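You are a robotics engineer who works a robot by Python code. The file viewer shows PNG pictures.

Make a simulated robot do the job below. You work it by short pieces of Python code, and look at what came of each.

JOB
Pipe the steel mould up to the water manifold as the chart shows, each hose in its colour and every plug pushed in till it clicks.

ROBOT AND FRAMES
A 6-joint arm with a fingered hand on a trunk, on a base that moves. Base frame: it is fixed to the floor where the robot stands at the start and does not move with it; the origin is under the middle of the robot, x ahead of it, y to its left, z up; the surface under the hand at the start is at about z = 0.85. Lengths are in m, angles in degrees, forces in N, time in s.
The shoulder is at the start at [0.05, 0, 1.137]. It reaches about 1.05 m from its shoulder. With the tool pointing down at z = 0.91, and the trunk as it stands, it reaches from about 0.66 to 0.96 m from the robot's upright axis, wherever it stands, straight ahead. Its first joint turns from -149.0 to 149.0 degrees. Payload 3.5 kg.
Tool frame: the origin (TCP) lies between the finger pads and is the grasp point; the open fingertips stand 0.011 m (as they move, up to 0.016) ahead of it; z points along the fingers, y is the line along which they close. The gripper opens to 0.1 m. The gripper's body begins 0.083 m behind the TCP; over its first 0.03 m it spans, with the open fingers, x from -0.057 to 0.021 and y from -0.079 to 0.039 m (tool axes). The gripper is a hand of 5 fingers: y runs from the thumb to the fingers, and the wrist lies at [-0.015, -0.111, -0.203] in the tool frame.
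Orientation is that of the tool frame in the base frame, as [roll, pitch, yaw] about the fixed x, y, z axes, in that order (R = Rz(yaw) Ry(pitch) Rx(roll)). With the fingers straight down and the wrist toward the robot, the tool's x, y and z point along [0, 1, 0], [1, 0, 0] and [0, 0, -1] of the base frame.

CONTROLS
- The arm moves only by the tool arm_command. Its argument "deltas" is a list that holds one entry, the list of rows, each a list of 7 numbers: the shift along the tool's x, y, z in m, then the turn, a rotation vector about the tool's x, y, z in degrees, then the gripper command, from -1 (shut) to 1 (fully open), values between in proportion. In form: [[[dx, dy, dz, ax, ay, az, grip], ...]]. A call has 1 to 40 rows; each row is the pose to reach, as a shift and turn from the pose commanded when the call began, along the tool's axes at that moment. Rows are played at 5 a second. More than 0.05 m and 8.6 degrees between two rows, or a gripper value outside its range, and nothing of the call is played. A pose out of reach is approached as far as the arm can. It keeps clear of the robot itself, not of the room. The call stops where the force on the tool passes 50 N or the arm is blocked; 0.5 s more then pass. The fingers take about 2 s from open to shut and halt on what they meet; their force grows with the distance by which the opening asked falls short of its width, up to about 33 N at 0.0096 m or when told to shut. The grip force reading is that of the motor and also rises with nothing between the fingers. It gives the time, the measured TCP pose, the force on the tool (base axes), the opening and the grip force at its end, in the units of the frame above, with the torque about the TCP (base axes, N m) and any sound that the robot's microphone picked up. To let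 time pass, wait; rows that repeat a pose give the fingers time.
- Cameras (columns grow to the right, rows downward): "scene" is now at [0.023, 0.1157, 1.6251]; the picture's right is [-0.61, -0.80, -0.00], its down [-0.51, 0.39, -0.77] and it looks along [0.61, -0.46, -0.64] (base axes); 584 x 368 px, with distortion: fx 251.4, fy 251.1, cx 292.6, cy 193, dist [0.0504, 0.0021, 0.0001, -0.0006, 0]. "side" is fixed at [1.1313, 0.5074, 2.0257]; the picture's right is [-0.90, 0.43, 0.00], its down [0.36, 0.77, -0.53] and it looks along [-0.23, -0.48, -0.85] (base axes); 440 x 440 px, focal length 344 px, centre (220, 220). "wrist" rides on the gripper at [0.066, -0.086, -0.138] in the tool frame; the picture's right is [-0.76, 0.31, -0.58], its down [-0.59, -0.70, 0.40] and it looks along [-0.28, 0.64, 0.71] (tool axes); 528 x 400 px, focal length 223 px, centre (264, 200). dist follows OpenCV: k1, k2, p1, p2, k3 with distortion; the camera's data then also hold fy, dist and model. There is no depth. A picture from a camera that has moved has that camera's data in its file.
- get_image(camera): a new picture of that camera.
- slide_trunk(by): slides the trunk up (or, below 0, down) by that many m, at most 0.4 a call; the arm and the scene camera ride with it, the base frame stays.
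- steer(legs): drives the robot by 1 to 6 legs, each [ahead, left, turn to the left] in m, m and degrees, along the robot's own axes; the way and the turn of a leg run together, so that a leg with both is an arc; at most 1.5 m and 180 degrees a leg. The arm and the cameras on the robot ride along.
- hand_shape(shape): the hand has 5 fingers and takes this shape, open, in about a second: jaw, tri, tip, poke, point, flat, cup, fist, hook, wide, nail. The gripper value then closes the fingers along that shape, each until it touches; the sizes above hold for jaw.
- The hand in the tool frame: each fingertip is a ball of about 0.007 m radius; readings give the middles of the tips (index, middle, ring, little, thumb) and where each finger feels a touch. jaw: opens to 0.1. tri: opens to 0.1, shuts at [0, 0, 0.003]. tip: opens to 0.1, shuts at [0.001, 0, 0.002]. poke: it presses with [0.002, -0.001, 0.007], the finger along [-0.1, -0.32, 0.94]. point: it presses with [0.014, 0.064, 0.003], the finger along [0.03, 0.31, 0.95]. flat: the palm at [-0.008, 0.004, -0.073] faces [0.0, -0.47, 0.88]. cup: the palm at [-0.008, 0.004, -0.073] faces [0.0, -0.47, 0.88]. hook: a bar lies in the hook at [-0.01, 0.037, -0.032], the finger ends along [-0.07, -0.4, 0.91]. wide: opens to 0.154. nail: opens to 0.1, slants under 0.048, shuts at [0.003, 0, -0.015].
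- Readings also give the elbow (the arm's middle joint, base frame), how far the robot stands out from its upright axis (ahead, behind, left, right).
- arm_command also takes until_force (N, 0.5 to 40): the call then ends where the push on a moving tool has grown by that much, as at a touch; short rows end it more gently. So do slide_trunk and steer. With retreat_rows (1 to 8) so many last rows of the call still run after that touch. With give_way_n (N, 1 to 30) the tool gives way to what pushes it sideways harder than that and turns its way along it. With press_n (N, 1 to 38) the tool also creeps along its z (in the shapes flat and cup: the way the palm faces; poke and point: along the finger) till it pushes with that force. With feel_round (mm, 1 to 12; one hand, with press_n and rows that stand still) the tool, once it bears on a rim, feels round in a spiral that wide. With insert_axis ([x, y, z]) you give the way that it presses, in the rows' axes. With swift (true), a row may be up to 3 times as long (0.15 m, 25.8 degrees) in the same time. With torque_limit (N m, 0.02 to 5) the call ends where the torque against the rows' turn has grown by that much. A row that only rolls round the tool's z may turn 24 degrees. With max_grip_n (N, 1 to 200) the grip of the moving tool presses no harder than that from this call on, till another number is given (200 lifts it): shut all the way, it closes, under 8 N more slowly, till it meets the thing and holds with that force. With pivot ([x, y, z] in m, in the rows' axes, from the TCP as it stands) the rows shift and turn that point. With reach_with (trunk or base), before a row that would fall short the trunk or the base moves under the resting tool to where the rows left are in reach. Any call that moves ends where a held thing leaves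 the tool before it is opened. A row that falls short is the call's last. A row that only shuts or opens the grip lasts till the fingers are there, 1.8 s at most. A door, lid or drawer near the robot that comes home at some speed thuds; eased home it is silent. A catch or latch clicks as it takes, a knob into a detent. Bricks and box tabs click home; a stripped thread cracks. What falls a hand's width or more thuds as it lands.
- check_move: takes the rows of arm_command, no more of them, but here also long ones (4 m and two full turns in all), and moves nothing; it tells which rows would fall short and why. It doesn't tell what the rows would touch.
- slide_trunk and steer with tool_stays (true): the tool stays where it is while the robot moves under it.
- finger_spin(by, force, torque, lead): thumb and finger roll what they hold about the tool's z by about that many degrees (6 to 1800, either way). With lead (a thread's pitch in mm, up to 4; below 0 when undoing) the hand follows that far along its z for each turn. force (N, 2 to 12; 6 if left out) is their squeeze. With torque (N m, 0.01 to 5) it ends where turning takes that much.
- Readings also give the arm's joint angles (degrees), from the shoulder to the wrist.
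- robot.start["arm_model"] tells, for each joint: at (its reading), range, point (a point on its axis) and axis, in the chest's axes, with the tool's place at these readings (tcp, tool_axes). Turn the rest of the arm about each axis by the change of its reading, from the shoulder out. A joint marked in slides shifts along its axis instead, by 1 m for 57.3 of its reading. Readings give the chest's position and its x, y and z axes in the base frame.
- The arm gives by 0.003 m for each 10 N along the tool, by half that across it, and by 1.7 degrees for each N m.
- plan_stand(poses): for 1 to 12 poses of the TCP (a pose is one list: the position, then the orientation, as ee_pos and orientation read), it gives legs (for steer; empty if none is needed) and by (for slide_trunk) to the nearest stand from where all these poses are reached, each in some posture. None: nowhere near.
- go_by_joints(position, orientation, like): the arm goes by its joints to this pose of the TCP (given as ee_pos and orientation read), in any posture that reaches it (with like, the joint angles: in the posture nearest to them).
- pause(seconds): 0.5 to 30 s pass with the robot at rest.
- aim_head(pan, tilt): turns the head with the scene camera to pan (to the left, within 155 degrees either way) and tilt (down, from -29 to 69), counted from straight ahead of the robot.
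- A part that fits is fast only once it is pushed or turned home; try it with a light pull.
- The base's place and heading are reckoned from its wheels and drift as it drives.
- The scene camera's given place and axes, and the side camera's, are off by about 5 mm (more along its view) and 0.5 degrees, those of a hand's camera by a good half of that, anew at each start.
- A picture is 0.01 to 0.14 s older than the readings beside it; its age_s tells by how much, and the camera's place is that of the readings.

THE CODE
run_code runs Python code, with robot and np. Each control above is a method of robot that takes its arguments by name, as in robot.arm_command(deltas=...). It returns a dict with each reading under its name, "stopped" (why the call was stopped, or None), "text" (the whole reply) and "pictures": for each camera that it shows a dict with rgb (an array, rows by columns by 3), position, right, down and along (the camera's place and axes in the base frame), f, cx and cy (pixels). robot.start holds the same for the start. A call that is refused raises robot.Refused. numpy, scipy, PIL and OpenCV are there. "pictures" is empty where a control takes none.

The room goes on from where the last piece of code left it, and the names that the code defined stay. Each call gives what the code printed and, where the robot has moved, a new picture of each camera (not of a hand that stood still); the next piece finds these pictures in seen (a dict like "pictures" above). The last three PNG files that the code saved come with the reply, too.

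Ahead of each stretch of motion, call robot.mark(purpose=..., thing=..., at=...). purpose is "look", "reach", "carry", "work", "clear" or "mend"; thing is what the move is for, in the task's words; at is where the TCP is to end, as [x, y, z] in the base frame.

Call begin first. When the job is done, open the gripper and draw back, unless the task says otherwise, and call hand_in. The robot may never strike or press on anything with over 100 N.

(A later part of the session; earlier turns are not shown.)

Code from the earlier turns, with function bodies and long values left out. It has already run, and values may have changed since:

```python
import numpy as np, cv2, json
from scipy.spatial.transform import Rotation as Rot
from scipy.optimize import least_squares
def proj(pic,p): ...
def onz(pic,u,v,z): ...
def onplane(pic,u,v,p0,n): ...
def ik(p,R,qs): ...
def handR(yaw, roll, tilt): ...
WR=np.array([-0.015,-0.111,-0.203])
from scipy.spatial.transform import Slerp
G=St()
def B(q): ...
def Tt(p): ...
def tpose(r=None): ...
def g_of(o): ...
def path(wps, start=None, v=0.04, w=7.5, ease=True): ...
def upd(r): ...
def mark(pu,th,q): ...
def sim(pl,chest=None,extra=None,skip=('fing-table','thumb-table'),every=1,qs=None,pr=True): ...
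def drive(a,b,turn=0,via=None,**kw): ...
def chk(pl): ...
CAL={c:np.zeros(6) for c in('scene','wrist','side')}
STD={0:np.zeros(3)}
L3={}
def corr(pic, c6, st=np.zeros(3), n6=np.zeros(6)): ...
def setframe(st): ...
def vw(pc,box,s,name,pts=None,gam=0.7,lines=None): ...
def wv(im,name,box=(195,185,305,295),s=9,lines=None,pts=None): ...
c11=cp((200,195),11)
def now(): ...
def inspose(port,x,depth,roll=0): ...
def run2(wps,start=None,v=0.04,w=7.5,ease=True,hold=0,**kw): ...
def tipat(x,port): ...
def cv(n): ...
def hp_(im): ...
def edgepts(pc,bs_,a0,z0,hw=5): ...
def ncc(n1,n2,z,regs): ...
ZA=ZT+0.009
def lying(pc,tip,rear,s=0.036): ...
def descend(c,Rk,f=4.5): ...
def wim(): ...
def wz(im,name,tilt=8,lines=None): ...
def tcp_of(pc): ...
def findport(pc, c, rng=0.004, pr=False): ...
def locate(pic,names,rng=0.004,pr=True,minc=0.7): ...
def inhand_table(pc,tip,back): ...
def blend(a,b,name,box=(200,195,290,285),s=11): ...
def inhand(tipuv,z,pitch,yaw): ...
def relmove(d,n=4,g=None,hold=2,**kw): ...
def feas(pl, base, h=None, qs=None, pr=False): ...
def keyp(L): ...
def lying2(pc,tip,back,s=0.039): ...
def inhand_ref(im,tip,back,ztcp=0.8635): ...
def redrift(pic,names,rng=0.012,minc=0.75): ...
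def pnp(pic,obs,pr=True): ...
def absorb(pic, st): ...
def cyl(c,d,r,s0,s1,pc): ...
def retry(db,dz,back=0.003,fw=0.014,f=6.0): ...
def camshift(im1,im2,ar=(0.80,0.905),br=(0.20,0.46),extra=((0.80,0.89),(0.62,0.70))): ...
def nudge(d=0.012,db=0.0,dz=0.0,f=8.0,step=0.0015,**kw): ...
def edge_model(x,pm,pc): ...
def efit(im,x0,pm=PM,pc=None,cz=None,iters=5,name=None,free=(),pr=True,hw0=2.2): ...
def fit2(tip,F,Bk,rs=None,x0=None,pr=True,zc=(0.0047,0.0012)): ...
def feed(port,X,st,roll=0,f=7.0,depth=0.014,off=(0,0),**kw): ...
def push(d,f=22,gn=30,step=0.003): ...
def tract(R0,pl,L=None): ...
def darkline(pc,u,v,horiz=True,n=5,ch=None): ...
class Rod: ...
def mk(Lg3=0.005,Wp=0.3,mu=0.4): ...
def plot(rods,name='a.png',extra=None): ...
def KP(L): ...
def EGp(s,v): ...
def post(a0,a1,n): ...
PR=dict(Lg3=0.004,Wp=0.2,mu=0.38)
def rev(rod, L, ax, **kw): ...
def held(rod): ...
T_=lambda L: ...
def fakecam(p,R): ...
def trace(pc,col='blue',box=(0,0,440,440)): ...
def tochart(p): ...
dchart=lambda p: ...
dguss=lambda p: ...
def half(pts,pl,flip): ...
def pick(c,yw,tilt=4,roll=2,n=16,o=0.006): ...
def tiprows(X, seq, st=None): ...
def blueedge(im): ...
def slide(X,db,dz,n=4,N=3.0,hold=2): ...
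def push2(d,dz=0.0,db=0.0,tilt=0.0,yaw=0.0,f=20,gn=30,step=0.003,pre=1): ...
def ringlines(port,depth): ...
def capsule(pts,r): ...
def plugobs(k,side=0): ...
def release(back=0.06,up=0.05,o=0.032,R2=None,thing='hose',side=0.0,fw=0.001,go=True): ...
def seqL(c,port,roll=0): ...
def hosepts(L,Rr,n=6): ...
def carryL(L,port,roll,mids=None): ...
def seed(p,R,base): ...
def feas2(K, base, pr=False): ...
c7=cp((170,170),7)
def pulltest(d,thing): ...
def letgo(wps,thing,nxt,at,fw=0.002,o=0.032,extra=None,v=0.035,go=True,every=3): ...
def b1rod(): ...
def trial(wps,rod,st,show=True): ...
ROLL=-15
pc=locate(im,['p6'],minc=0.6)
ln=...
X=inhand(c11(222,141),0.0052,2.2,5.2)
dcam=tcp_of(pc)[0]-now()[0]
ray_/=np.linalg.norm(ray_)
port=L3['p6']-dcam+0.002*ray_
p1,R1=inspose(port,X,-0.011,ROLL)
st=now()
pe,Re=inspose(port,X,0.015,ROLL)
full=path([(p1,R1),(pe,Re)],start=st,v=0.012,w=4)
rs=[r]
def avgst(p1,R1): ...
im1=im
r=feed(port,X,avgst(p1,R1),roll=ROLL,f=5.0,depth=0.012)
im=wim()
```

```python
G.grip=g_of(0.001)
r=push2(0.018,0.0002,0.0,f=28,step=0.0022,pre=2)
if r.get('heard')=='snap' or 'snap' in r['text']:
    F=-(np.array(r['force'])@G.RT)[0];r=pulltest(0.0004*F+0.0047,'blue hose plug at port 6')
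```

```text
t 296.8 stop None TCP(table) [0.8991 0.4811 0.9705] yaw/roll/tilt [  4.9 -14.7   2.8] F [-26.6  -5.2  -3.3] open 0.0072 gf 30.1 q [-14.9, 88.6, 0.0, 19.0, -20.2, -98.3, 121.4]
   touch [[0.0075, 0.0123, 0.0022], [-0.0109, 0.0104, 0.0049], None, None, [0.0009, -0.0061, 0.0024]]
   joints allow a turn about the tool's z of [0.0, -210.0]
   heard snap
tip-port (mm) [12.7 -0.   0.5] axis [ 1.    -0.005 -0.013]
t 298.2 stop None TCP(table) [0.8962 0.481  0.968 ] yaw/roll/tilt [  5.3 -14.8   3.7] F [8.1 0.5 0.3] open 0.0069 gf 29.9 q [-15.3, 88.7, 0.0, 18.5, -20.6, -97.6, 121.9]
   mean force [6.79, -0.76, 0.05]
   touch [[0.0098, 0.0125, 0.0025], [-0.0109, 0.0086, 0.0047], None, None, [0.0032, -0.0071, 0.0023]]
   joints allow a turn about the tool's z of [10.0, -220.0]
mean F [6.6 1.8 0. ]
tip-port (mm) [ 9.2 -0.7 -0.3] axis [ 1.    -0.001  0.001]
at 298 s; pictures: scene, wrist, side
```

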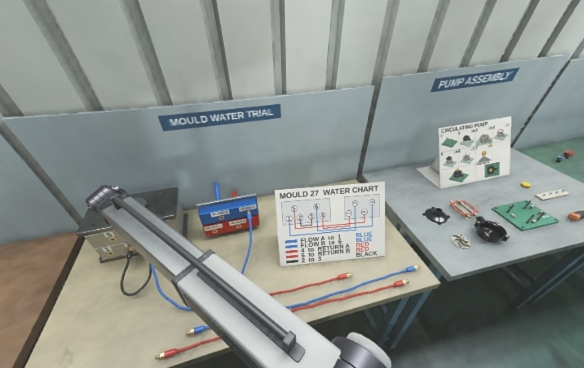

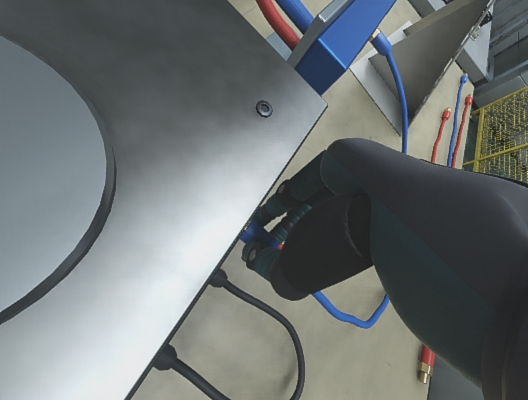

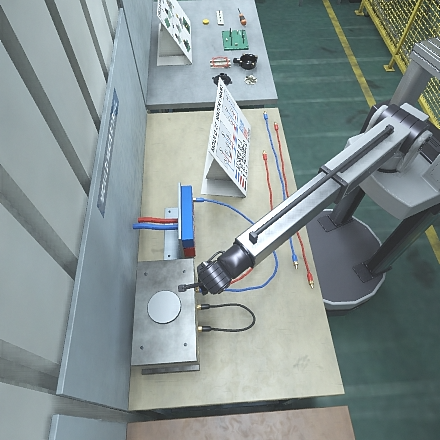

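```python
def feas3(K,base,pr=False):
    # seed from a neutral posture aimed at the first pose
    p,R=K[0][:2];w=p+R@WR;az=np.degrees(np.arctan2(w[1]-base[1],w[0]-base[0]));Rc=np.array(G.r['chest axes']).T;c=B(base)
    Rn=handR(az+20,0,4);pn=w-Rn@WR;q=np.array([23-az,85,0,8,-38,-70,70.])
    sl=Slerp([0,1],Rot.from_matrix([Rn,R]))
    for t in (0,0.33,0.66):
        Rt=sl(t).as_matrix();q,e=ik(Rc.T@(B(w-Rt@WR)-c),Rc.T@G.RT@Rt,q)
    return feas(K,base,qs=q,pr=pr)
K1=carryL((0.557,0.384),L3['p1'],0,mids=[([0.62,0.55,0.95],(70,2,8)),([0.74,0.70,0.94],(25,0,10))])
K2=carryL((0.514,0.463),L3['p5'],0,mids=[([0.62,0.56,0.98],(65,2,8)),([0.76,0.63,0.99],(25,0,10))])
K1.append((K1[-1][0]+[0.014,0,0],K1[-1][1],0));K2.append((K2[-1][0]+[0.014,0,0],K2[-1][1],0))
for a in (0.0,0.05,0.10,0.15):
    for b in (0.7,0.8,0.9,1.0):
      for z in (1.1,1.21):
        m,wc=feas3(K1,(a,b,z));m2,wc2=feas3(K2,(a,b,z))
        if min(m['slide'],m2['slide'])>-1.5: print(a,b,z,m,'|',m2['slide'],m2['bend'],m2['j7'],m2['j5'])
```

```text
0.0 0.7 1.1 {'slide': -0.954, 'bend': 28.692, 'j5': 125.666, 'j7': 69.911, 'j1': 79.764, 'clr': -0.005} | -1.034 26.226 75.563 126.555
0.0 0.7 1.21 {'slide': -1.396, 'bend': 34.71, 'j5': 124.441, 'j7': 64.35, 'j1': 79.786, 'clr': -0.005} | -0.941 32.356 70.122 125.599
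0.0 0.8 1.1 {'slide': -0.964, 'bend': 28.108, 'j5': 126.873, 'j7': 76.294, 'j1': 73.48, 'clr': -0.005} | -1.282 30.306 81.927 127.876
0.0 0.8 1.21 {'slide': -1.405, 'bend': 30.373, 'j5': 125.185, 'j7': 70.723, 'j1': 73.499, 'clr': -0.005} | -1.19 32.787 76.602 125.323
0.05 0.8 1.1 {'slide': 0.108, 'bend': 23.223, 'j5': 126.922, 'j7': 76.506, 'j1': 69.757, 'clr': -0.005} | -0.306 24.689 82.546 127.772
0.05 0.8 1.21 {'slide': 0.243, 'bend': 25.448, 'j5': 124.8, 'j7': 70.511, 'j1': 69.776, 'clr': -0.005} | -0.568 27.402 76.841 124.129
0.05 0.9 1.1 {'slide': 1.155, 'bend': 16.969, 'j5': 126.76, 'j7': 83.523, 'j1': 65.102, 'clr': -0.005} | 0.573 17.287 89.361 126.692
0.05 0.9 1.21 {'slide': 0.693, 'bend': 21.015, 'j5': 124.601, 'j7': 77.698, 'j1': 65.118, 'clr': -0.005} | 0.669 21.558 83.966 124.085
0.05 1.0 1.1 {'slide': -0.28, 'bend': 12.134, 'j5': 126.175, 'j7': 90.496, 'j1': 61.483, 'clr': -0.005} | -1.085 11.779 95.973 126.056
0.05 1.0 1.21 {'slide': -0.728, 'bend': 16.069, 'j5': 124.522, 'j7': 85.022, 'j1': 61.496, 'clr': -0.005} | -0.992 17.077 91.032 124.135
0.1 0.9 1.1 {'slide': 1.653, 'bend': 12.114, 'j5': 126.075, 'j7': 84.338, 'j1': 61.376, 'clr': -0.005} | 1.019 11.831 90.59 125.917
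0.1 0.9 1.21 {'slide': 1.781, 'bend': 17.49, 'j5': 124.053, 'j7': 78.057, 'j1': 61.391, 'clr': -0.005} | 0.769 18.893 84.83 123.492
0.1 1.0 1.1 {'slide': 2.437, 'bend': 9.703, 'j5': 125.662, 'j7': 91.843, 'j1': 58.093, 'clr': -0.005} | 1.583 8.746 97.647 125.502
0.1 1.0 1.21 {'slide': 1.962, 'bend': 15.004, 'j5': 124.143, 'j7': 85.998, 'j1': 58.106, 'clr': -0.005} | 1.681 15.88 92.44 123.755
0.15 0.9 1.1 {'slide': -0.404, 'bend': 8.918, 'j5': 125.499, 'j7': 85.294, 'j1': 57.4, 'clr': -0.005} | -0.901 7.644 92.019 125.294
0.15 0.9 1.21 {'slide': -0.166, 'bend': 16.267, 'j5': 123.661, 'j7': 78.483, 'j1': 57.415, 'clr': -0.005} | -1.169 17.491 85.846 123.121
0.15 1.0 1.1 {'slide': 1.805, 'bend': 5.672, 'j5': 125.232, 'j7': 93.412, 'j1': 54.529, 'clr': -0.005} | 3.632 5.32 95.953 125.074
0.15 1.0 1.21 {'slide': 2.026, 'bend': 13.819, 'j5': 123.886, 'j7': 87.151, 'j1': 54.541, 'clr': -0.005} | 3.403 14.53 89.763 123.542
at 298 s; pictures: none, as the robot has not moved
```

```python
sd=corr(seen['side'],CAL['side']);an=np.radians(np.arange(0,361,15))
circ=lambda a,b,z:[[a+0.32*np.cos(t),b+0.32*np.sin(t),z] for t in an]
vw(sd,(240,160,440,440),3,'a.png',{},lines=[circ(0.171,0.04,0.1),circ(0.13,0.98,0.1),circ(0.13,0.6,0.1)])
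print([ (round(l[0]['clock']),l[0]['robot x, y, heading']) for i,l in enumerate(G.log) if i==0 or np.abs(np.array(l[0]['robot x, y, heading'][:2])-G.log[i-1][0]['robot x, y, heading'][:2]).max()>0.02])
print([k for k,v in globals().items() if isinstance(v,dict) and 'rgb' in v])
```

```text
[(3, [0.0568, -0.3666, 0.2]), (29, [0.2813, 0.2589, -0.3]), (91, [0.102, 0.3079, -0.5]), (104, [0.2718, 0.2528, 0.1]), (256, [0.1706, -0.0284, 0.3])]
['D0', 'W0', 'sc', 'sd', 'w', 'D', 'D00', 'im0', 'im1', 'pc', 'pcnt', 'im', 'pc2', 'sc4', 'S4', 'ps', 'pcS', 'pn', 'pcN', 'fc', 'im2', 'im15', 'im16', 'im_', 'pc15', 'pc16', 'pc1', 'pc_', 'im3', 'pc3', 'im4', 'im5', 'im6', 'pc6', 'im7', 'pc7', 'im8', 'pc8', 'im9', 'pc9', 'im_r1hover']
at 298 s; pictures: a.png
```

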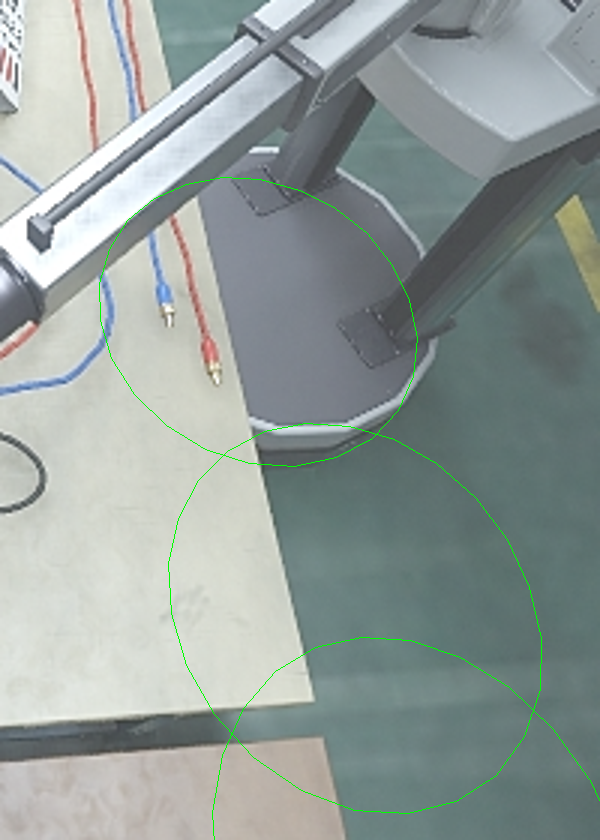

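```python
r=release(back=0.085,up=0.055,side=-0.01,R2=handR(20,-4,8),fw=0.002,thing='blue hose at port 6')
imrel=wim()
mark('look','floor on the way to the left stand',tpose()[0])
r=robot.aim_head(pan=75,tilt=58);upd(r)
s=robot.get_image(camera='scene')['pictures']['scene'];sc=corr(s,CAL['scene'],STD[G.stand])
vw(sc,(0,0,584,368),2,'a.png',{},lines=[circ(0.13,0.98,0.0)])
```

```text
worst [('palm-mould', 0.0058), ('fing-mould', 0.0069), ('thumb-mould', 0.0096), ('wrist-mould', 0.069), ('cam-mould', 0.0912)]
t 300.6 stop None TCP(table) [0.807  0.4714 1.0244] yaw/roll/tilt [20.3 -4.2  7.9] F [ 0.1 -0.5  0.3] open 0.0324 gf 0.2 q [-22.1, 91.7, 0.0, 13.3, -33.1, -97.9, 113.3]
   joints allow a turn about the tool's z of [40.0, -250.0]
t 302.9 stop None TCP(table) [0.8072 0.4709 1.024 ] yaw/roll/tilt [20.3 -4.1  7.8] F [-0.6  0.1  0.2] open 0.0324 gf 0.0 q [-22.1, 91.6, 0.0, 13.3, -33.0, -98.0, 113.3]
at 303 s; pictures: scene, wrist, side, a.png
```

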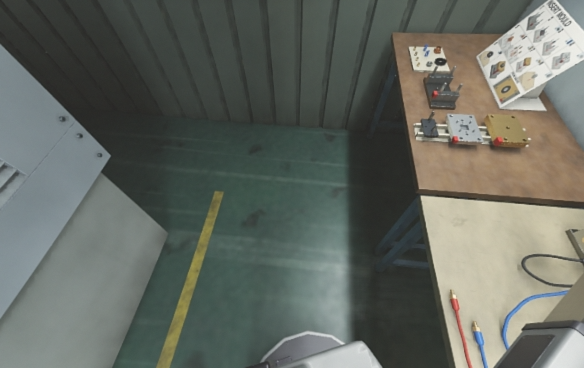

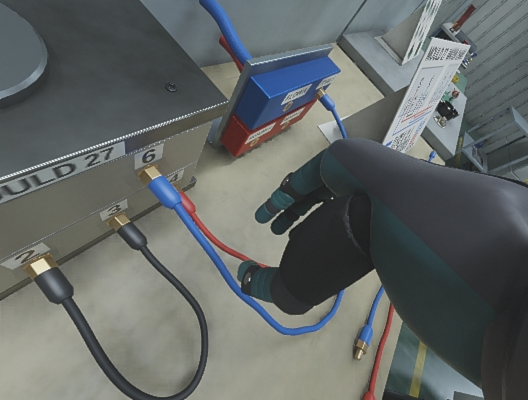

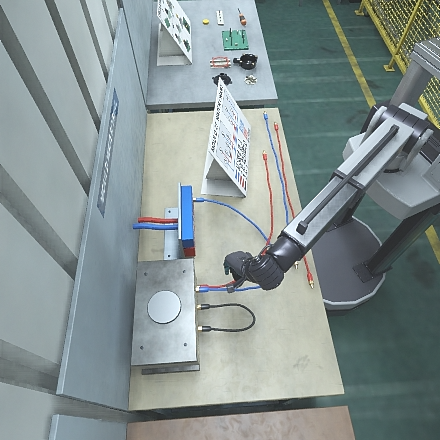

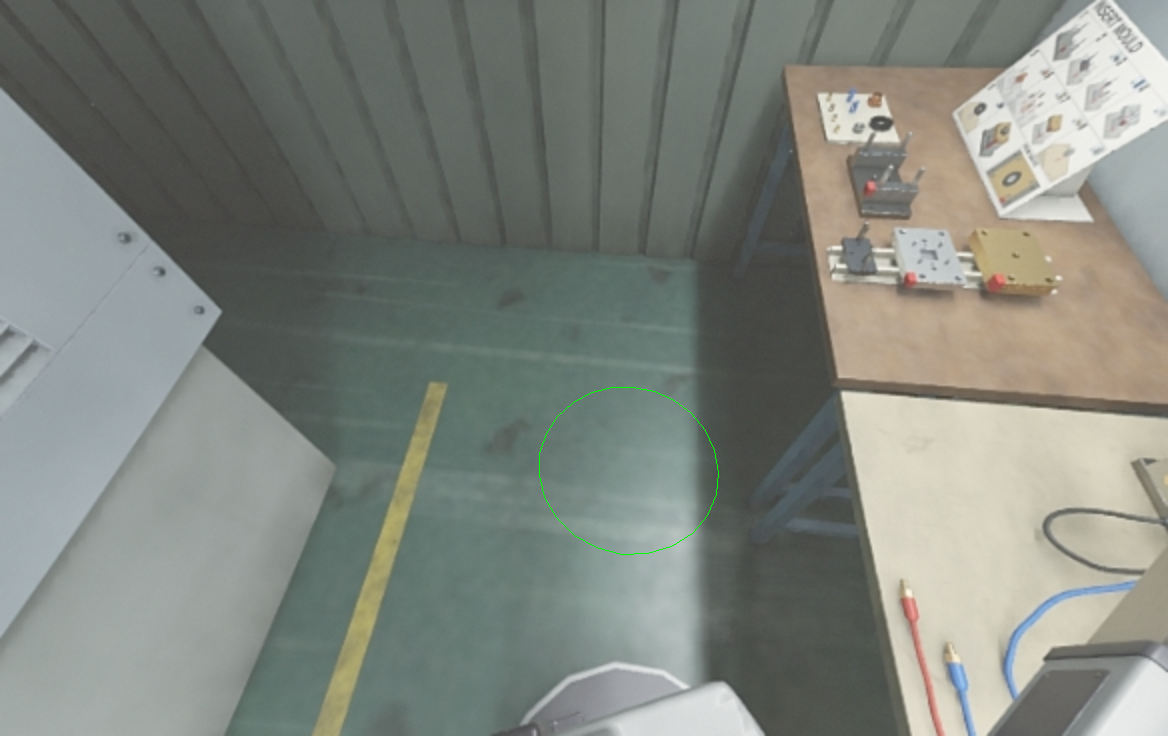

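```python
p,R=tpose();ok=True
for t in np.linspace(0,1,6):
    m,wc=feas3([(p,R,0)],(0.171-0.04*t,0.04+0.94*t,1.21));print(t,m);ok&=m['slide']>0.5 and m['bend']>3
if ok:
    mark('reach','second blue hose (left plug)',[0.557,0.346,0.863])
    robot.aim_head(pan=-40,tilt=45)
    r=drive(0.13,0.98,tool_stays=True)
    G.stand=7;STD[7]=STD[6].copy()
    im=wim();print(tpose()[0],p)
```

```text
0.0 {'slide': 5.837, 'bend': 17.112, 'j5': 130.822, 'j7': 58.866, 'j1': 125.037, 'clr': 0.092}
0.2 {'slide': 7.069, 'bend': 24.411, 'j5': 130.402, 'j7': 70.408, 'j1': 138.664, 'clr': 0.092}
0.4 {'slide': 3.63, 'bend': 34.0, 'j5': 132.175, 'j7': 85.605, 'j1': 137.407, 'clr': 0.092}
0.6000000000000001 {'slide': 3.734, 'bend': 43.858, 'j5': 137.266, 'j7': 103.457, 'j1': 117.484, 'clr': 0.092}
0.8 {'slide': 7.35, 'bend': 51.081, 'j5': 144.637, 'j7': 120.983, 'j1': 99.766, 'clr': 0.092}
1.0 {'slide': 5.44, 'bend': 55.028, 'j5': 151.885, 'j7': 135.483, 'j1': 86.384, 'clr': 0.092}
t 324.7 stop None TCP(table) [0.8001 0.4659 1.0244] yaw/roll/tilt [20.  -4.4  7.9] F [0.2 1.4 0.3] open 0.0324 gf 0.1 q [60.5, 91.6, 0.0, 13.7, -12.2, -60.2, 36.7]
base(table) [0.1212 0.9823 0.    ] [0.4639, 0.8728, 0.1] chest [0.1225 0.9776 1.2098]
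[0.8001 0.4659 1.0244] [0.8072 0.4709 1.024 ]
at 325 s; pictures: scene, wrist, side
```

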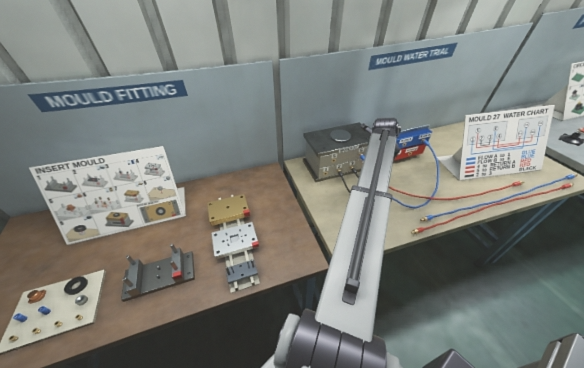

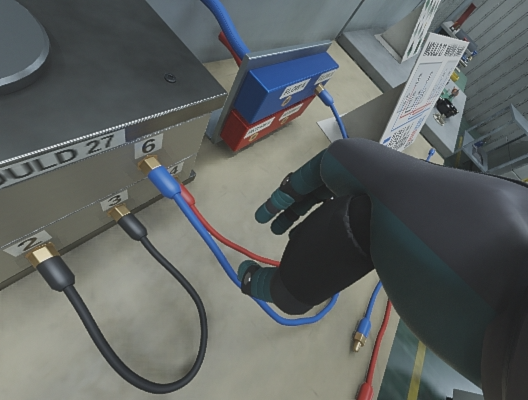

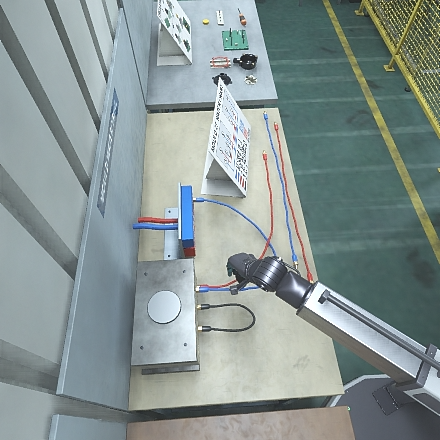

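```python
import cv2
def driftfrom(imA,stA,imB,feats,w=9):
    pA=corr(imA,CAL['wrist'],stA);A=cv2.cvtColor(imA['rgb'],cv2.COLOR_RGB2GRAY);Bb=cv2.cvtColor(imB['rgb'],cv2.COLOR_RGB2GRAY);obs=[]
    for (u,v),pl_ in feats:
        P=onz(pA,u,v,pl_[1]) if pl_[0]=='z' else onplane(pA,u,v,[pl_[1],0,0],np.array([1.,0,0]))
        S=22;x0,y0=max(u-w-S,0),max(v-w-S,0);res=cv2.matchTemplate(Bb[y0:v+w+S+1,x0:u+w+S+1],A[v-w:v+w+1,u-w:u+w+1],cv2.TM_CCOEFF_NORMED);_,mx,_,(i,j)=cv2.minMaxLoc(res)
        if 0<i<res.shape[1]-1 and 0<j<res.shape[0]-1:
            di=0.5*(res[j,i-1]-res[j,i+1])/(res[j,i-1]-2*res[j,i]+res[j,i+1]);dj=0.5*(res[j-1,i]-res[j+1,i])/(res[j-1,i]-2*res[j,i]+res[j+1,i]);o=np.array([x0+i+di+w,y0+j+dj+w]);print((u,v),o.round(1),round(mx,2))
            if mx>0.75: obs.append((P,o))
    s0=STD[G.stand].copy()
    f=lambda d:np.r_[np.concatenate([(proj(corr(imB,CAL['wrist'],s0+d[:3]),o[0]+[0,0,d[3]])-o[1])/0.5 for o in obs]),d/[0.02,0.02,0.01,0.001]]
    s=least_squares(f,np.zeros(4),x_scale=1e-3);STD[G.stand]=s0+s.x[:3];setframe(STD[G.stand]);print('drift',s.x[:2]*1000,np.degrees(s.x[2]),s.x[3],s.fun.round(1))
driftfrom(imrel,STD[6],im,[((171,87),('z',1.022)),((148,157),('a',0.924)),((111,211),('a',0.924)),((25,256),('a',0.924)),((296,92),('a',0.925)),((322,93),('a',0.92)),((256,134),('a',0.925)),((360,352),('z',0.86)),((320,125),('z',0.852))])
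print(tpose()[0],now()[0],Tt(G.r['chest position']))
```

```text
(171, 87) [169.1  77.2] 0.76
(148, 157) [147.  146.9] 0.92
(111, 211) [110.4 201.9] 0.84
(25, 256) [ 26.1 244.1] 0.91
(296, 92) [294.4  86.2] 0.91
(322, 93) [320.4  88.1] 0.94
(256, 134) [255.1 128.1] 0.96
(360, 352) [358.  343.9] 0.97
(320, 125) [318.8 121.2] 0.96
drift [1.3584 9.7387] 0.15963298507289259 -1.830978361140071e-05 [ 0.4  0.8 -0.3 -0.1  0.5 -0.5 -0.2  0.  -0.3 -0.6  0.2 -0.3 -0.9  0.3
  0.3  0.4  0.4 -0.3  0.1  0.5  0.3 -0. ]
[0.801  0.4753 1.0244] [0.7991 0.4765 1.024 ] [0.122  0.9851 1.2098]
at 325 s; pictures: none, as the robot has not moved
```

```python
pc=corr(im,CAL['wrist'],STD[G.stand]);print(onz(pc,354.5,350,ZA),onz(pc,366,321,ZA))
g=g_of(0.029)
wps=[([0.70,0.42,1.01],handR(50,-1,6),g),([0.58,0.355,0.935],handR(85,2,4),g),([0.558,0.346,0.887],handR(90,2,4),g)]
st=now();pl=path(wps,start=st);sim(pl,every=3);ok=chk(pl)
if ok:
    mark('reach','second blue hose (left plug)',[0.558,0.346,0.863]);r=run2(wps,start=st);im=wim();wv(im,'a.png',box=(170,170,310,310),s=7)
```

```text
[0.5572 0.3819 0.8592] [0.557  0.3278 0.8592]
0 [0.789 0.47  1.024] [ 62.  92.  13. -10. -59.  32.] 0.0 [('fing-mould', 0.1081), ('palm-mould', 0.1302)]
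3 [0.725 0.434 1.015] [ 70.  91.  12.   7. -56.  -1.] 0.0 [('fing-mould', 0.1583), ('palm-mould', 0.1792)]
6 [0.657 0.396 0.994] [ 79.  89.  12.  25. -60. -35.] 0.0 [('palm-table', 0.1957), ('fing-mould', 0.2179)]
9 [0.59  0.36  0.946] [ 87.  85.  14.  37. -69. -64.] 0.0 [('palm-table', 0.1492), ('wrist-table', 0.1975)]
12 [0.558 0.346 0.887] [ 90.  80.  15.  40. -72. -77.] 0.0 [('palm-table', 0.0904), ('wrist-table', 0.1382)]
worst [('palm-table', 0.0904), ('fing-mould', 0.1081), ('palm-mould', 0.1302), ('thumb-mould', 0.132), ('wrist-table', 0.1382)]
every row is in reach
t 328.2 stop None TCP(table) [0.5601 0.3455 0.8875] yaw/roll/tilt [90.   2.2  4. ] F [ 0.4 -0.5  0.2] open 0.0302 gf 0.2 q [89.7, 80.4, 0.0, 15.4, 39.6, -72.0, -76.9]
   joints allow a turn about the tool's z of [170.0, -30.0]
at 328 s; pictures: scene, wrist, side, a.png
```

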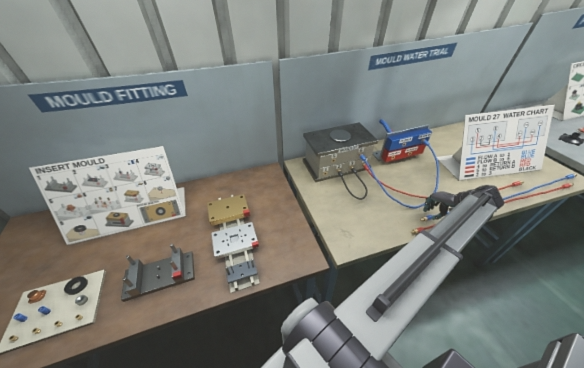

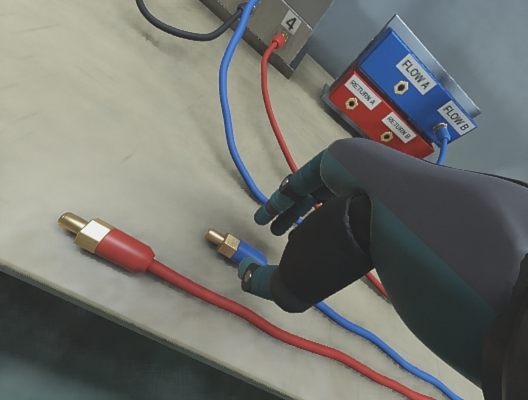

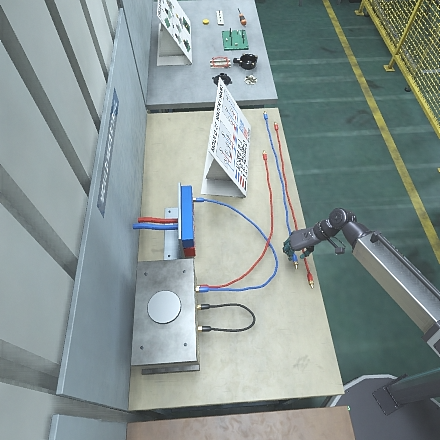

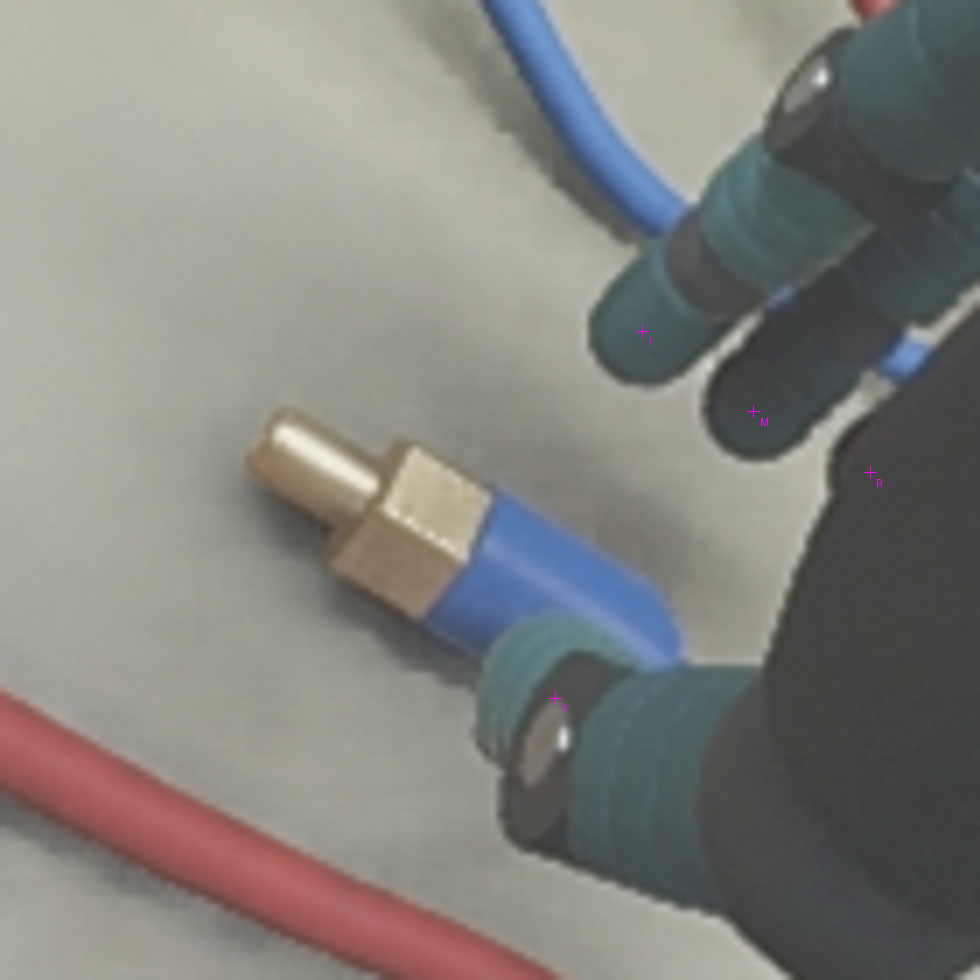

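```python
im_b2hover=im;pc=corr(im,CAL['wrist'],STD[G.stand])
for k in('RA','RB','FA'): findport(pc,L3[k],0.006,True)
c,yw=lying2(pc,c7(264,434),c7(459,553),s=0.038);print(now()[0],onz(pc,250,316,0.854),onz(pc,270,208,0.854))
yw=yw+0.5
assert 88<yw<96
im=pick(c,yw);rs=[G.r];im0=im
```

```text
port [0.925 0.276 0.895] shift [ 0.44 -0.07] ncc 0.99
port [0.925 0.177 0.895] shift [ 0.61 -0.19] ncc 0.99
port [0.925 0.237 0.966] shift [0.46 0.35] ncc 0.78
tip [0.5586 0.3822 0.8592] len 0.0269 yaw 90.6 grip [0.559  0.3437 0.8592]
[0.5603 0.3474 0.8875] [0.52  0.321 0.854] [0.6235 0.3372 0.854 ]
worst [('palm-table', 0.0664), ('wrist-table', 0.1142), ('cam-table', 0.147), ('arm-table', 0.1802), ('fing-chart', 0.2697)]
t 330.3 stop stopped in row 7: the force on the tool changed by as much as was asked; the commanded pose now lies on the row's line, as far along as the tool got TCP(table) [0.5577 0.3429 0.8622] yaw/roll/tilt [91.1  1.5  3.9] F [-0.1  0.2  1.6] open 0.0286 gf 0.0 q [89.8, 78.7, 0.0, 16.0, 39.4, -71.4, -78.8]
   touch [None, None, None, None, [0.0021, -0.0234, 0.0116]]
   joints allow a turn about the tool's z of [170.0, -30.0]
   stopped in row 7 the force on the tool changed by as much as was asked; the commanded pose now lies on the row's line, as far along as the tool got
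t 331.8 stop None TCP(table) [0.5578 0.343  0.8621] yaw/roll/tilt [91.1  1.5  3.9] F [-0.9 -0.2  1.9] open 0.0113 gf 15.8 q [89.8, 78.7, 0.0, 16.0, 39.4, -71.3, -78.9]
   mean force [0.1, 0.22, 1.71]
   touch [[0.0059, 0.0093, 0.0035], [-0.0101, 0.0094, 0.0037], None, None, [-0.0002, -0.0092, 0.0036]]
   joints allow a turn about the tool's z of [170.0, -30.0]
tips [[0.0055, 0.0134, 0.0029], [-0.0111, 0.0133, 0.0045], [-0.0281, 0.0083, 0.0012], [-0.043, 0.0103, -0.0113], [0.0004, -0.014, 0.0034]]
[[0.0059, 0.0093, 0.0035], [-0.0101, 0.0094, 0.0037], None, None, [-0.0002, -0.0092, 0.0036]]
at 332 s; pictures: scene, wrist, side, a.png
```

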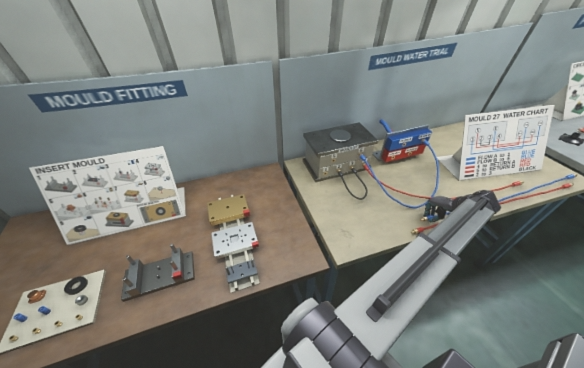

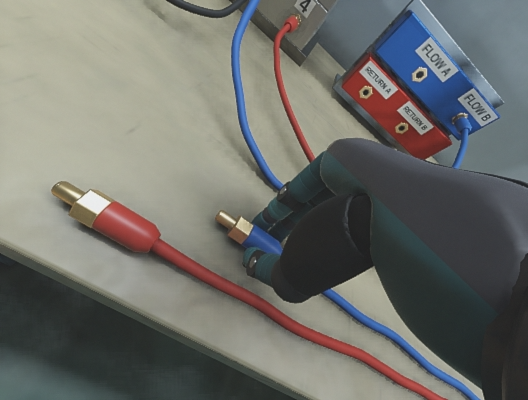

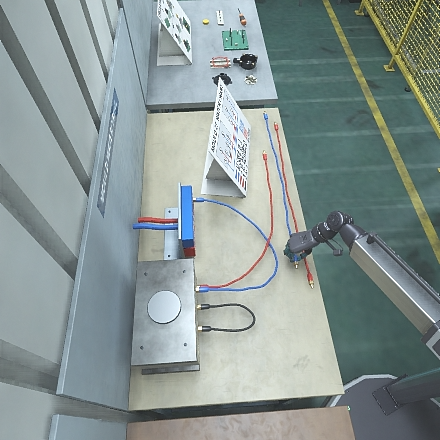

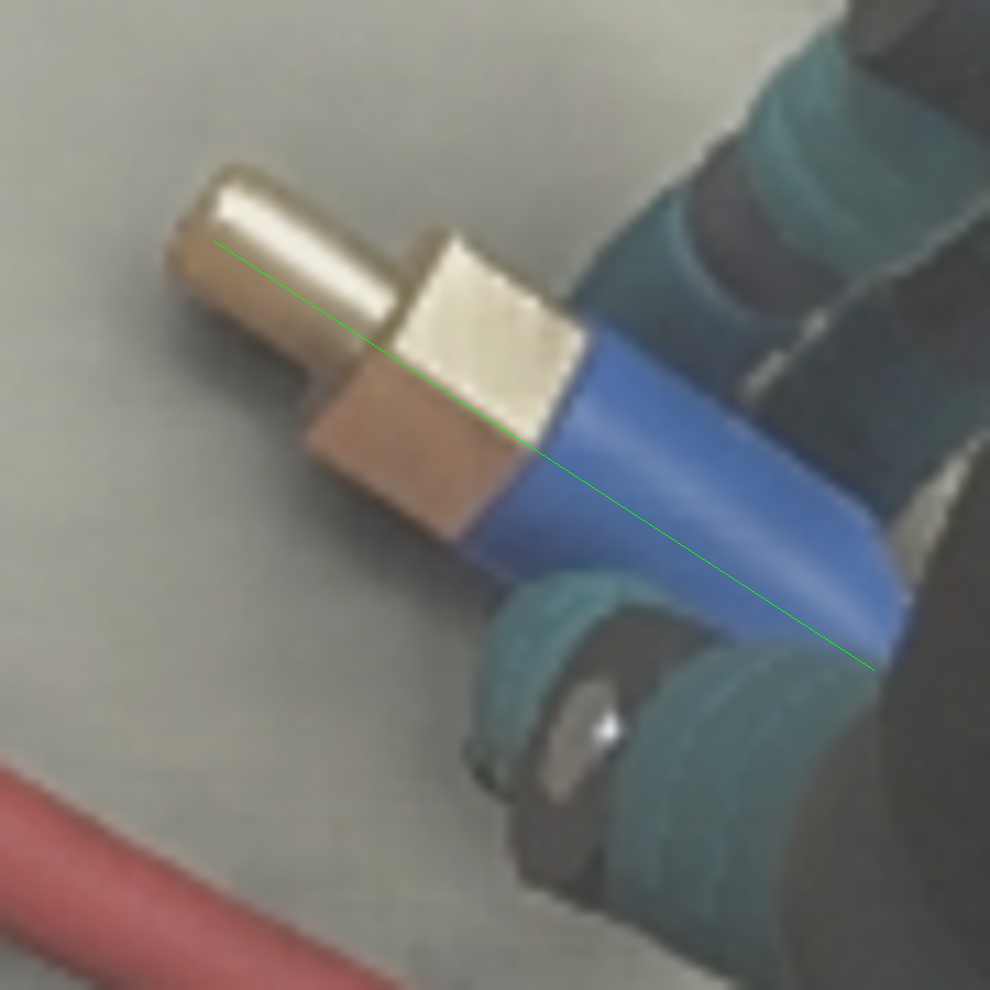

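```python
Xr=inhand_ref(im,c11(198,208),c11(528,434))
x=fit2(np.array(c11(198,208)),T_([(440,225),(457,237),(392,347),(302,438)]),T_([(588,335),(537,447),(456,545)]),rs)
st=now();ROLL=0
wps=[([0.56,0.37,0.895],handR(90,2,8)),([0.585,0.58,0.92],handR(82,2,10)),([0.67,0.73,0.93],handR(52,2,12)),([0.775,0.715,0.915],handR(18,1,14)),([0.835,0.6585,0.899],handR(1,ROLL,14))]
rod=Rod(hosepts((0.5586,0.382),(0.558,-0.463)),**PR);sn=trial(wps,rod,st);print(rod.tail());plot(sn[1:])
pl=path(wps,start=st,v=0.03,w=6);X=Xr;port=L3['p1'].copy();pe,Re=inspose(port,X,0.014,ROLL);sim(pl+[(pe,Re,0)],every=4,extra={'p2':plugobs('p2')});chk(pl+[(pe,Re,0),(pe+[0.012,0,0],Re,0)])
```

```text
in hand [0.0376 0.0016 0.0069 3.8599 1.4043 0.    ]
tip [0.0375 0.002  0.0074] pitch,yaw,roll [ 4.8  2.7 56.3] centre [0.0003 0.0042] cost 6.5 sig [0.0008 1.1362 0.7158]
4 [0.565 0.421 0.906] amin 0.558 zmax 0.897 M [ 0.014 -0.001  0.001]
8 [0.578 0.543 0.917] amin 0.558 zmax 0.907 M [ 0.016 -0.002  0.003]
12 [0.615 0.666 0.926] amin 0.558 zmax 0.914 M [ 0.015 -0.007  0.011]
16 [0.682 0.73  0.93 ] amin 0.558 zmax 0.917 M [ 0.01  -0.013  0.019]
20 [0.753 0.72  0.919] amin 0.557 zmax 0.906 M [ 0.002 -0.015  0.028]
24 [0.828 0.667 0.901] amin 0.556 zmax 0.888 M [-0.004 -0.01   0.023]
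25 [0.835 0.658 0.899] amin 0.556 zmax 0.886 M [-0.004 -0.009  0.022]
amin low 0.5562761501706404
(array([ 0.556, -0.004,  0.858]), np.float64(-92.0))
0 [0.558 0.352 0.876] [ 90.  79.  16.  40. -73. -77.] 0.0 [('palm-table', 0.0781), ('wrist-table', 0.1267)]
4 [0.567 0.45  0.91 ] [ 86.  81.  11.  40. -72. -69.] 0.0 [('palm-table', 0.1093), ('wrist-table', 0.1588)]
8 [0.583 0.572 0.919] [ 79.  80.   5.  39. -65. -60.] 0.0 [('palm-table', 0.1175), ('wrist-table', 0.1673)]
12 [0.632 0.695 0.928] [ 64.  79.  -1.  27. -45. -26.] 0.0 [('palm-table', 0.1249), ('fing-p2', 0.1546)]
16 [0.699 0.729 0.928] [ 51.  79.  -0.  -3. -38.  25.] 0.0 [('palm-table', 0.1237), ('fing-p2', 0.1349)]
20 [0.772 0.716 0.916] [ 43.  79.   4. -28. -47.  67.] 0.0 [('fing-p2', 0.0975), ('palm-table', 0.1095)]
24 [0.835 0.658 0.899] [ 43.  80.  10. -35. -57.  86.] 0.0 [('fing-p2', 0.0351), ('cam-mould', 0.0688)]
25 [0.9   0.658 0.9  ] [ 40.  82.  15. -36. -68.  81.] 0.0 [('palm-mould', 0.0066), ('thumb-mould', 0.0083)]
worst [('palm-mould', 0.0066), ('thumb-mould', 0.0083), ('fing-mould', 0.0085), ('wrist-mould', 0.0199), ('fing-p2', 0.0243)]
would fall short: row 12, 13, 14, 15, 16, 17, 18 (row 12: joint 3 at its end (1 is at the shoulder); short by 0.008 m and 1.0 degrees; another posture of the arm reaches the last pose; with reach_with the robot looks for a place from which the rows are in reach)
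at 332 s; pictures: scene, wrist, side, a.png
```

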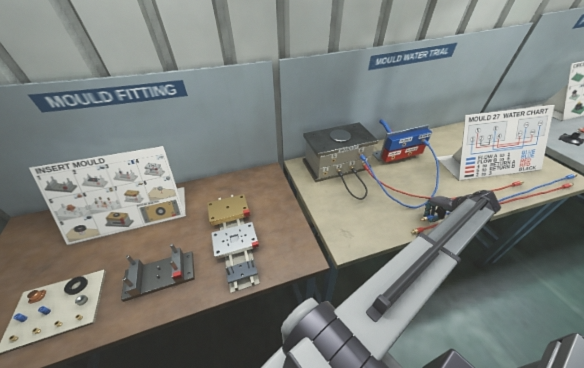

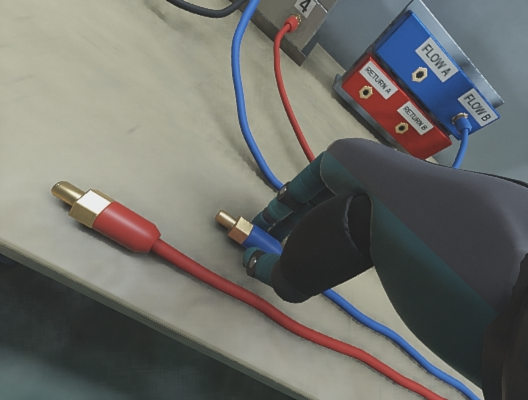

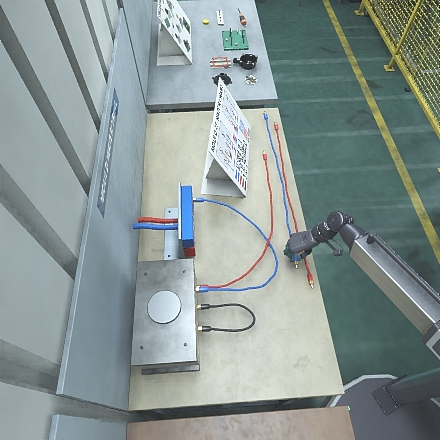

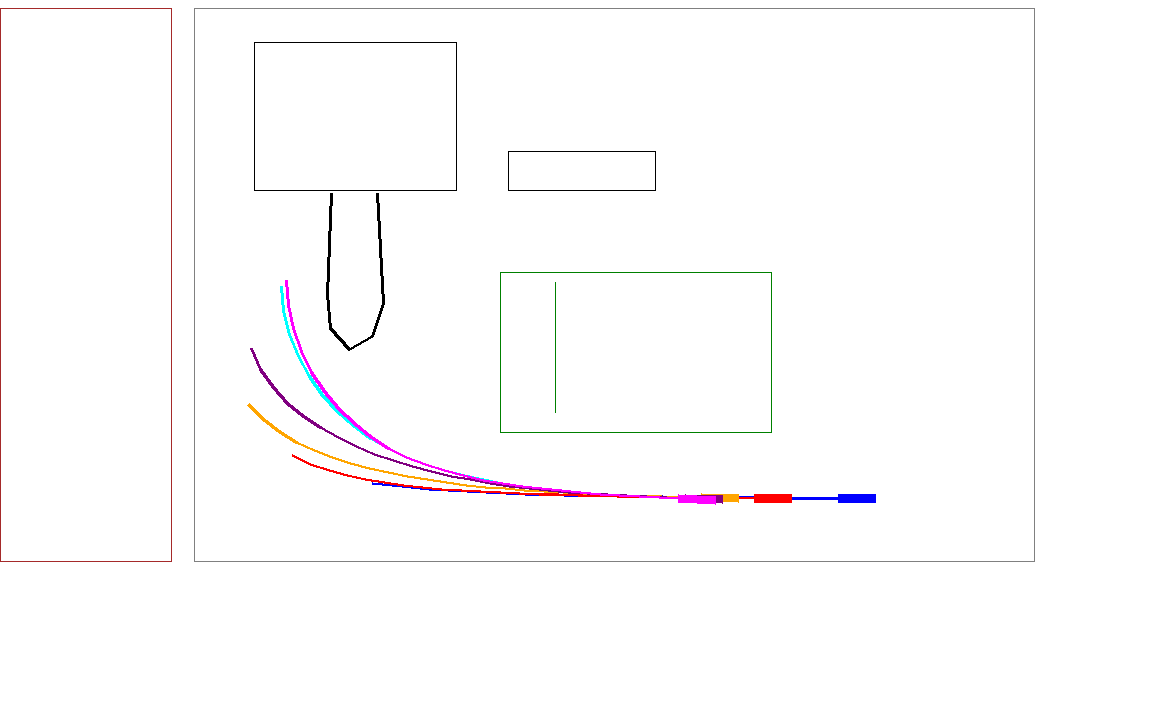

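```python
wps=[([0.561,0.37,0.895],handR(90,2,8)),([0.62,0.57,0.93],handR(72,2,10)),([0.735,0.675,0.925],handR(32,1,13)),([0.835,0.6585,0.899],handR(1,ROLL,14))]
rod=Rod(hosepts((0.5586,0.382),(0.558,-0.463)),**PR);sn=trial(wps,rod,st);print(rod.tail())
pl=path(wps,start=st,v=0.03,w=6);sim(pl+[(pe,Re,0)],every=4,extra={'p2':plugobs('p2')});ok=chk(pl+[(pe,Re,0),(pe+[0.012,0,0],Re,0)])
if ok:
    mark('carry','second blue hose plug to port 1',pe);r=run2(wps,start=st,v=0.03,w=6,hold=2);rs=[r];im=wim();wz(im,'a.png',tilt=5);blend(im0,im,'b.png')
```

```text
4 [0.571 0.419 0.911] amin 0.558 zmax 0.901 M [ 0.015 -0.001  0.002]
8 [0.604 0.536 0.929] amin 0.558 zmax 0.918 M [ 0.017 -0.005  0.007]
12 [0.654 0.62  0.929] amin 0.558 zmax 0.917 M [ 0.014 -0.011  0.015]
16 [0.725 0.674 0.926] amin 0.558 zmax 0.913 M [ 0.006 -0.015  0.025]
20 [0.796 0.671 0.912] amin 0.558 zmax 0.898 M [-0.003 -0.014  0.033]
23 [0.835 0.658 0.899] amin 0.558 zmax 0.886 M [-0.006 -0.01   0.037]
amin low 0.5574786224777449
(array([ 0.558, -0.026,  0.858]), np.float64(-94.0))
0 [0.558 0.352 0.875] [ 90.  79.  16.  40. -73. -77.] 0.0 [('palm-table', 0.0774), ('wrist-table', 0.1261)]
4 [0.578 0.449 0.917] [ 85.  81.  10.  39. -69. -64.] 0.0 [('palm-table', 0.1163), ('wrist-table', 0.1658)]
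8 [0.615 0.56  0.93 ] [ 76.  81.   5.  36. -58. -48.] 0.0 [('palm-table', 0.128), ('fing-p2', 0.1502)]
12 [0.671 0.639 0.929] [ 63.  80.   2.  18. -43.  -9.] 0.0 [('fing-p2', 0.108), ('palm-table', 0.1252)]
16 [0.742 0.675 0.924] [ 51.  80.   4. -14. -42.  43.] 0.0 [('fing-p2', 0.0813), ('thumb-p2', 0.1168)]
20 [0.814 0.667 0.906] [ 44.  80.   8. -33. -53.  79.] 0.0 [('fing-p2', 0.0485), ('thumb-p2', 0.0891)]
23 [0.9   0.658 0.9  ] [ 40.  82.  15. -36. -68.  81.] 0.0 [('palm-mould', 0.0066), ('thumb-mould', 0.0083)]
worst [('palm-mould', 0.0066), ('thumb-mould', 0.0083), ('fing-mould', 0.0085), ('wrist-mould', 0.0199), ('fing-p2', 0.0243)]
every row is in reach
t 337.6 stop None TCP(table) [0.8344 0.6569 0.9011] yaw/roll/tilt [ 1.2 -0.  14.1] F [ 0.3  0.4 -0.9] open 0.0103 gf 15.6 q [43.1, 79.7, 0.0, 10.1, -34.9, -57.0, 85.4]
   mean force [-0.19, 0.09, -0.42]
   touch [[0.0059, 0.0092, 0.003], [-0.011, 0.0084, 0.0034], None, None, [-0.0003, -0.0101, 0.0043]]
   joints allow a turn about the tool's z of [100.0, -200.0]
at 338 s; pictures: scene, wrist, side, a.png, b.png
```

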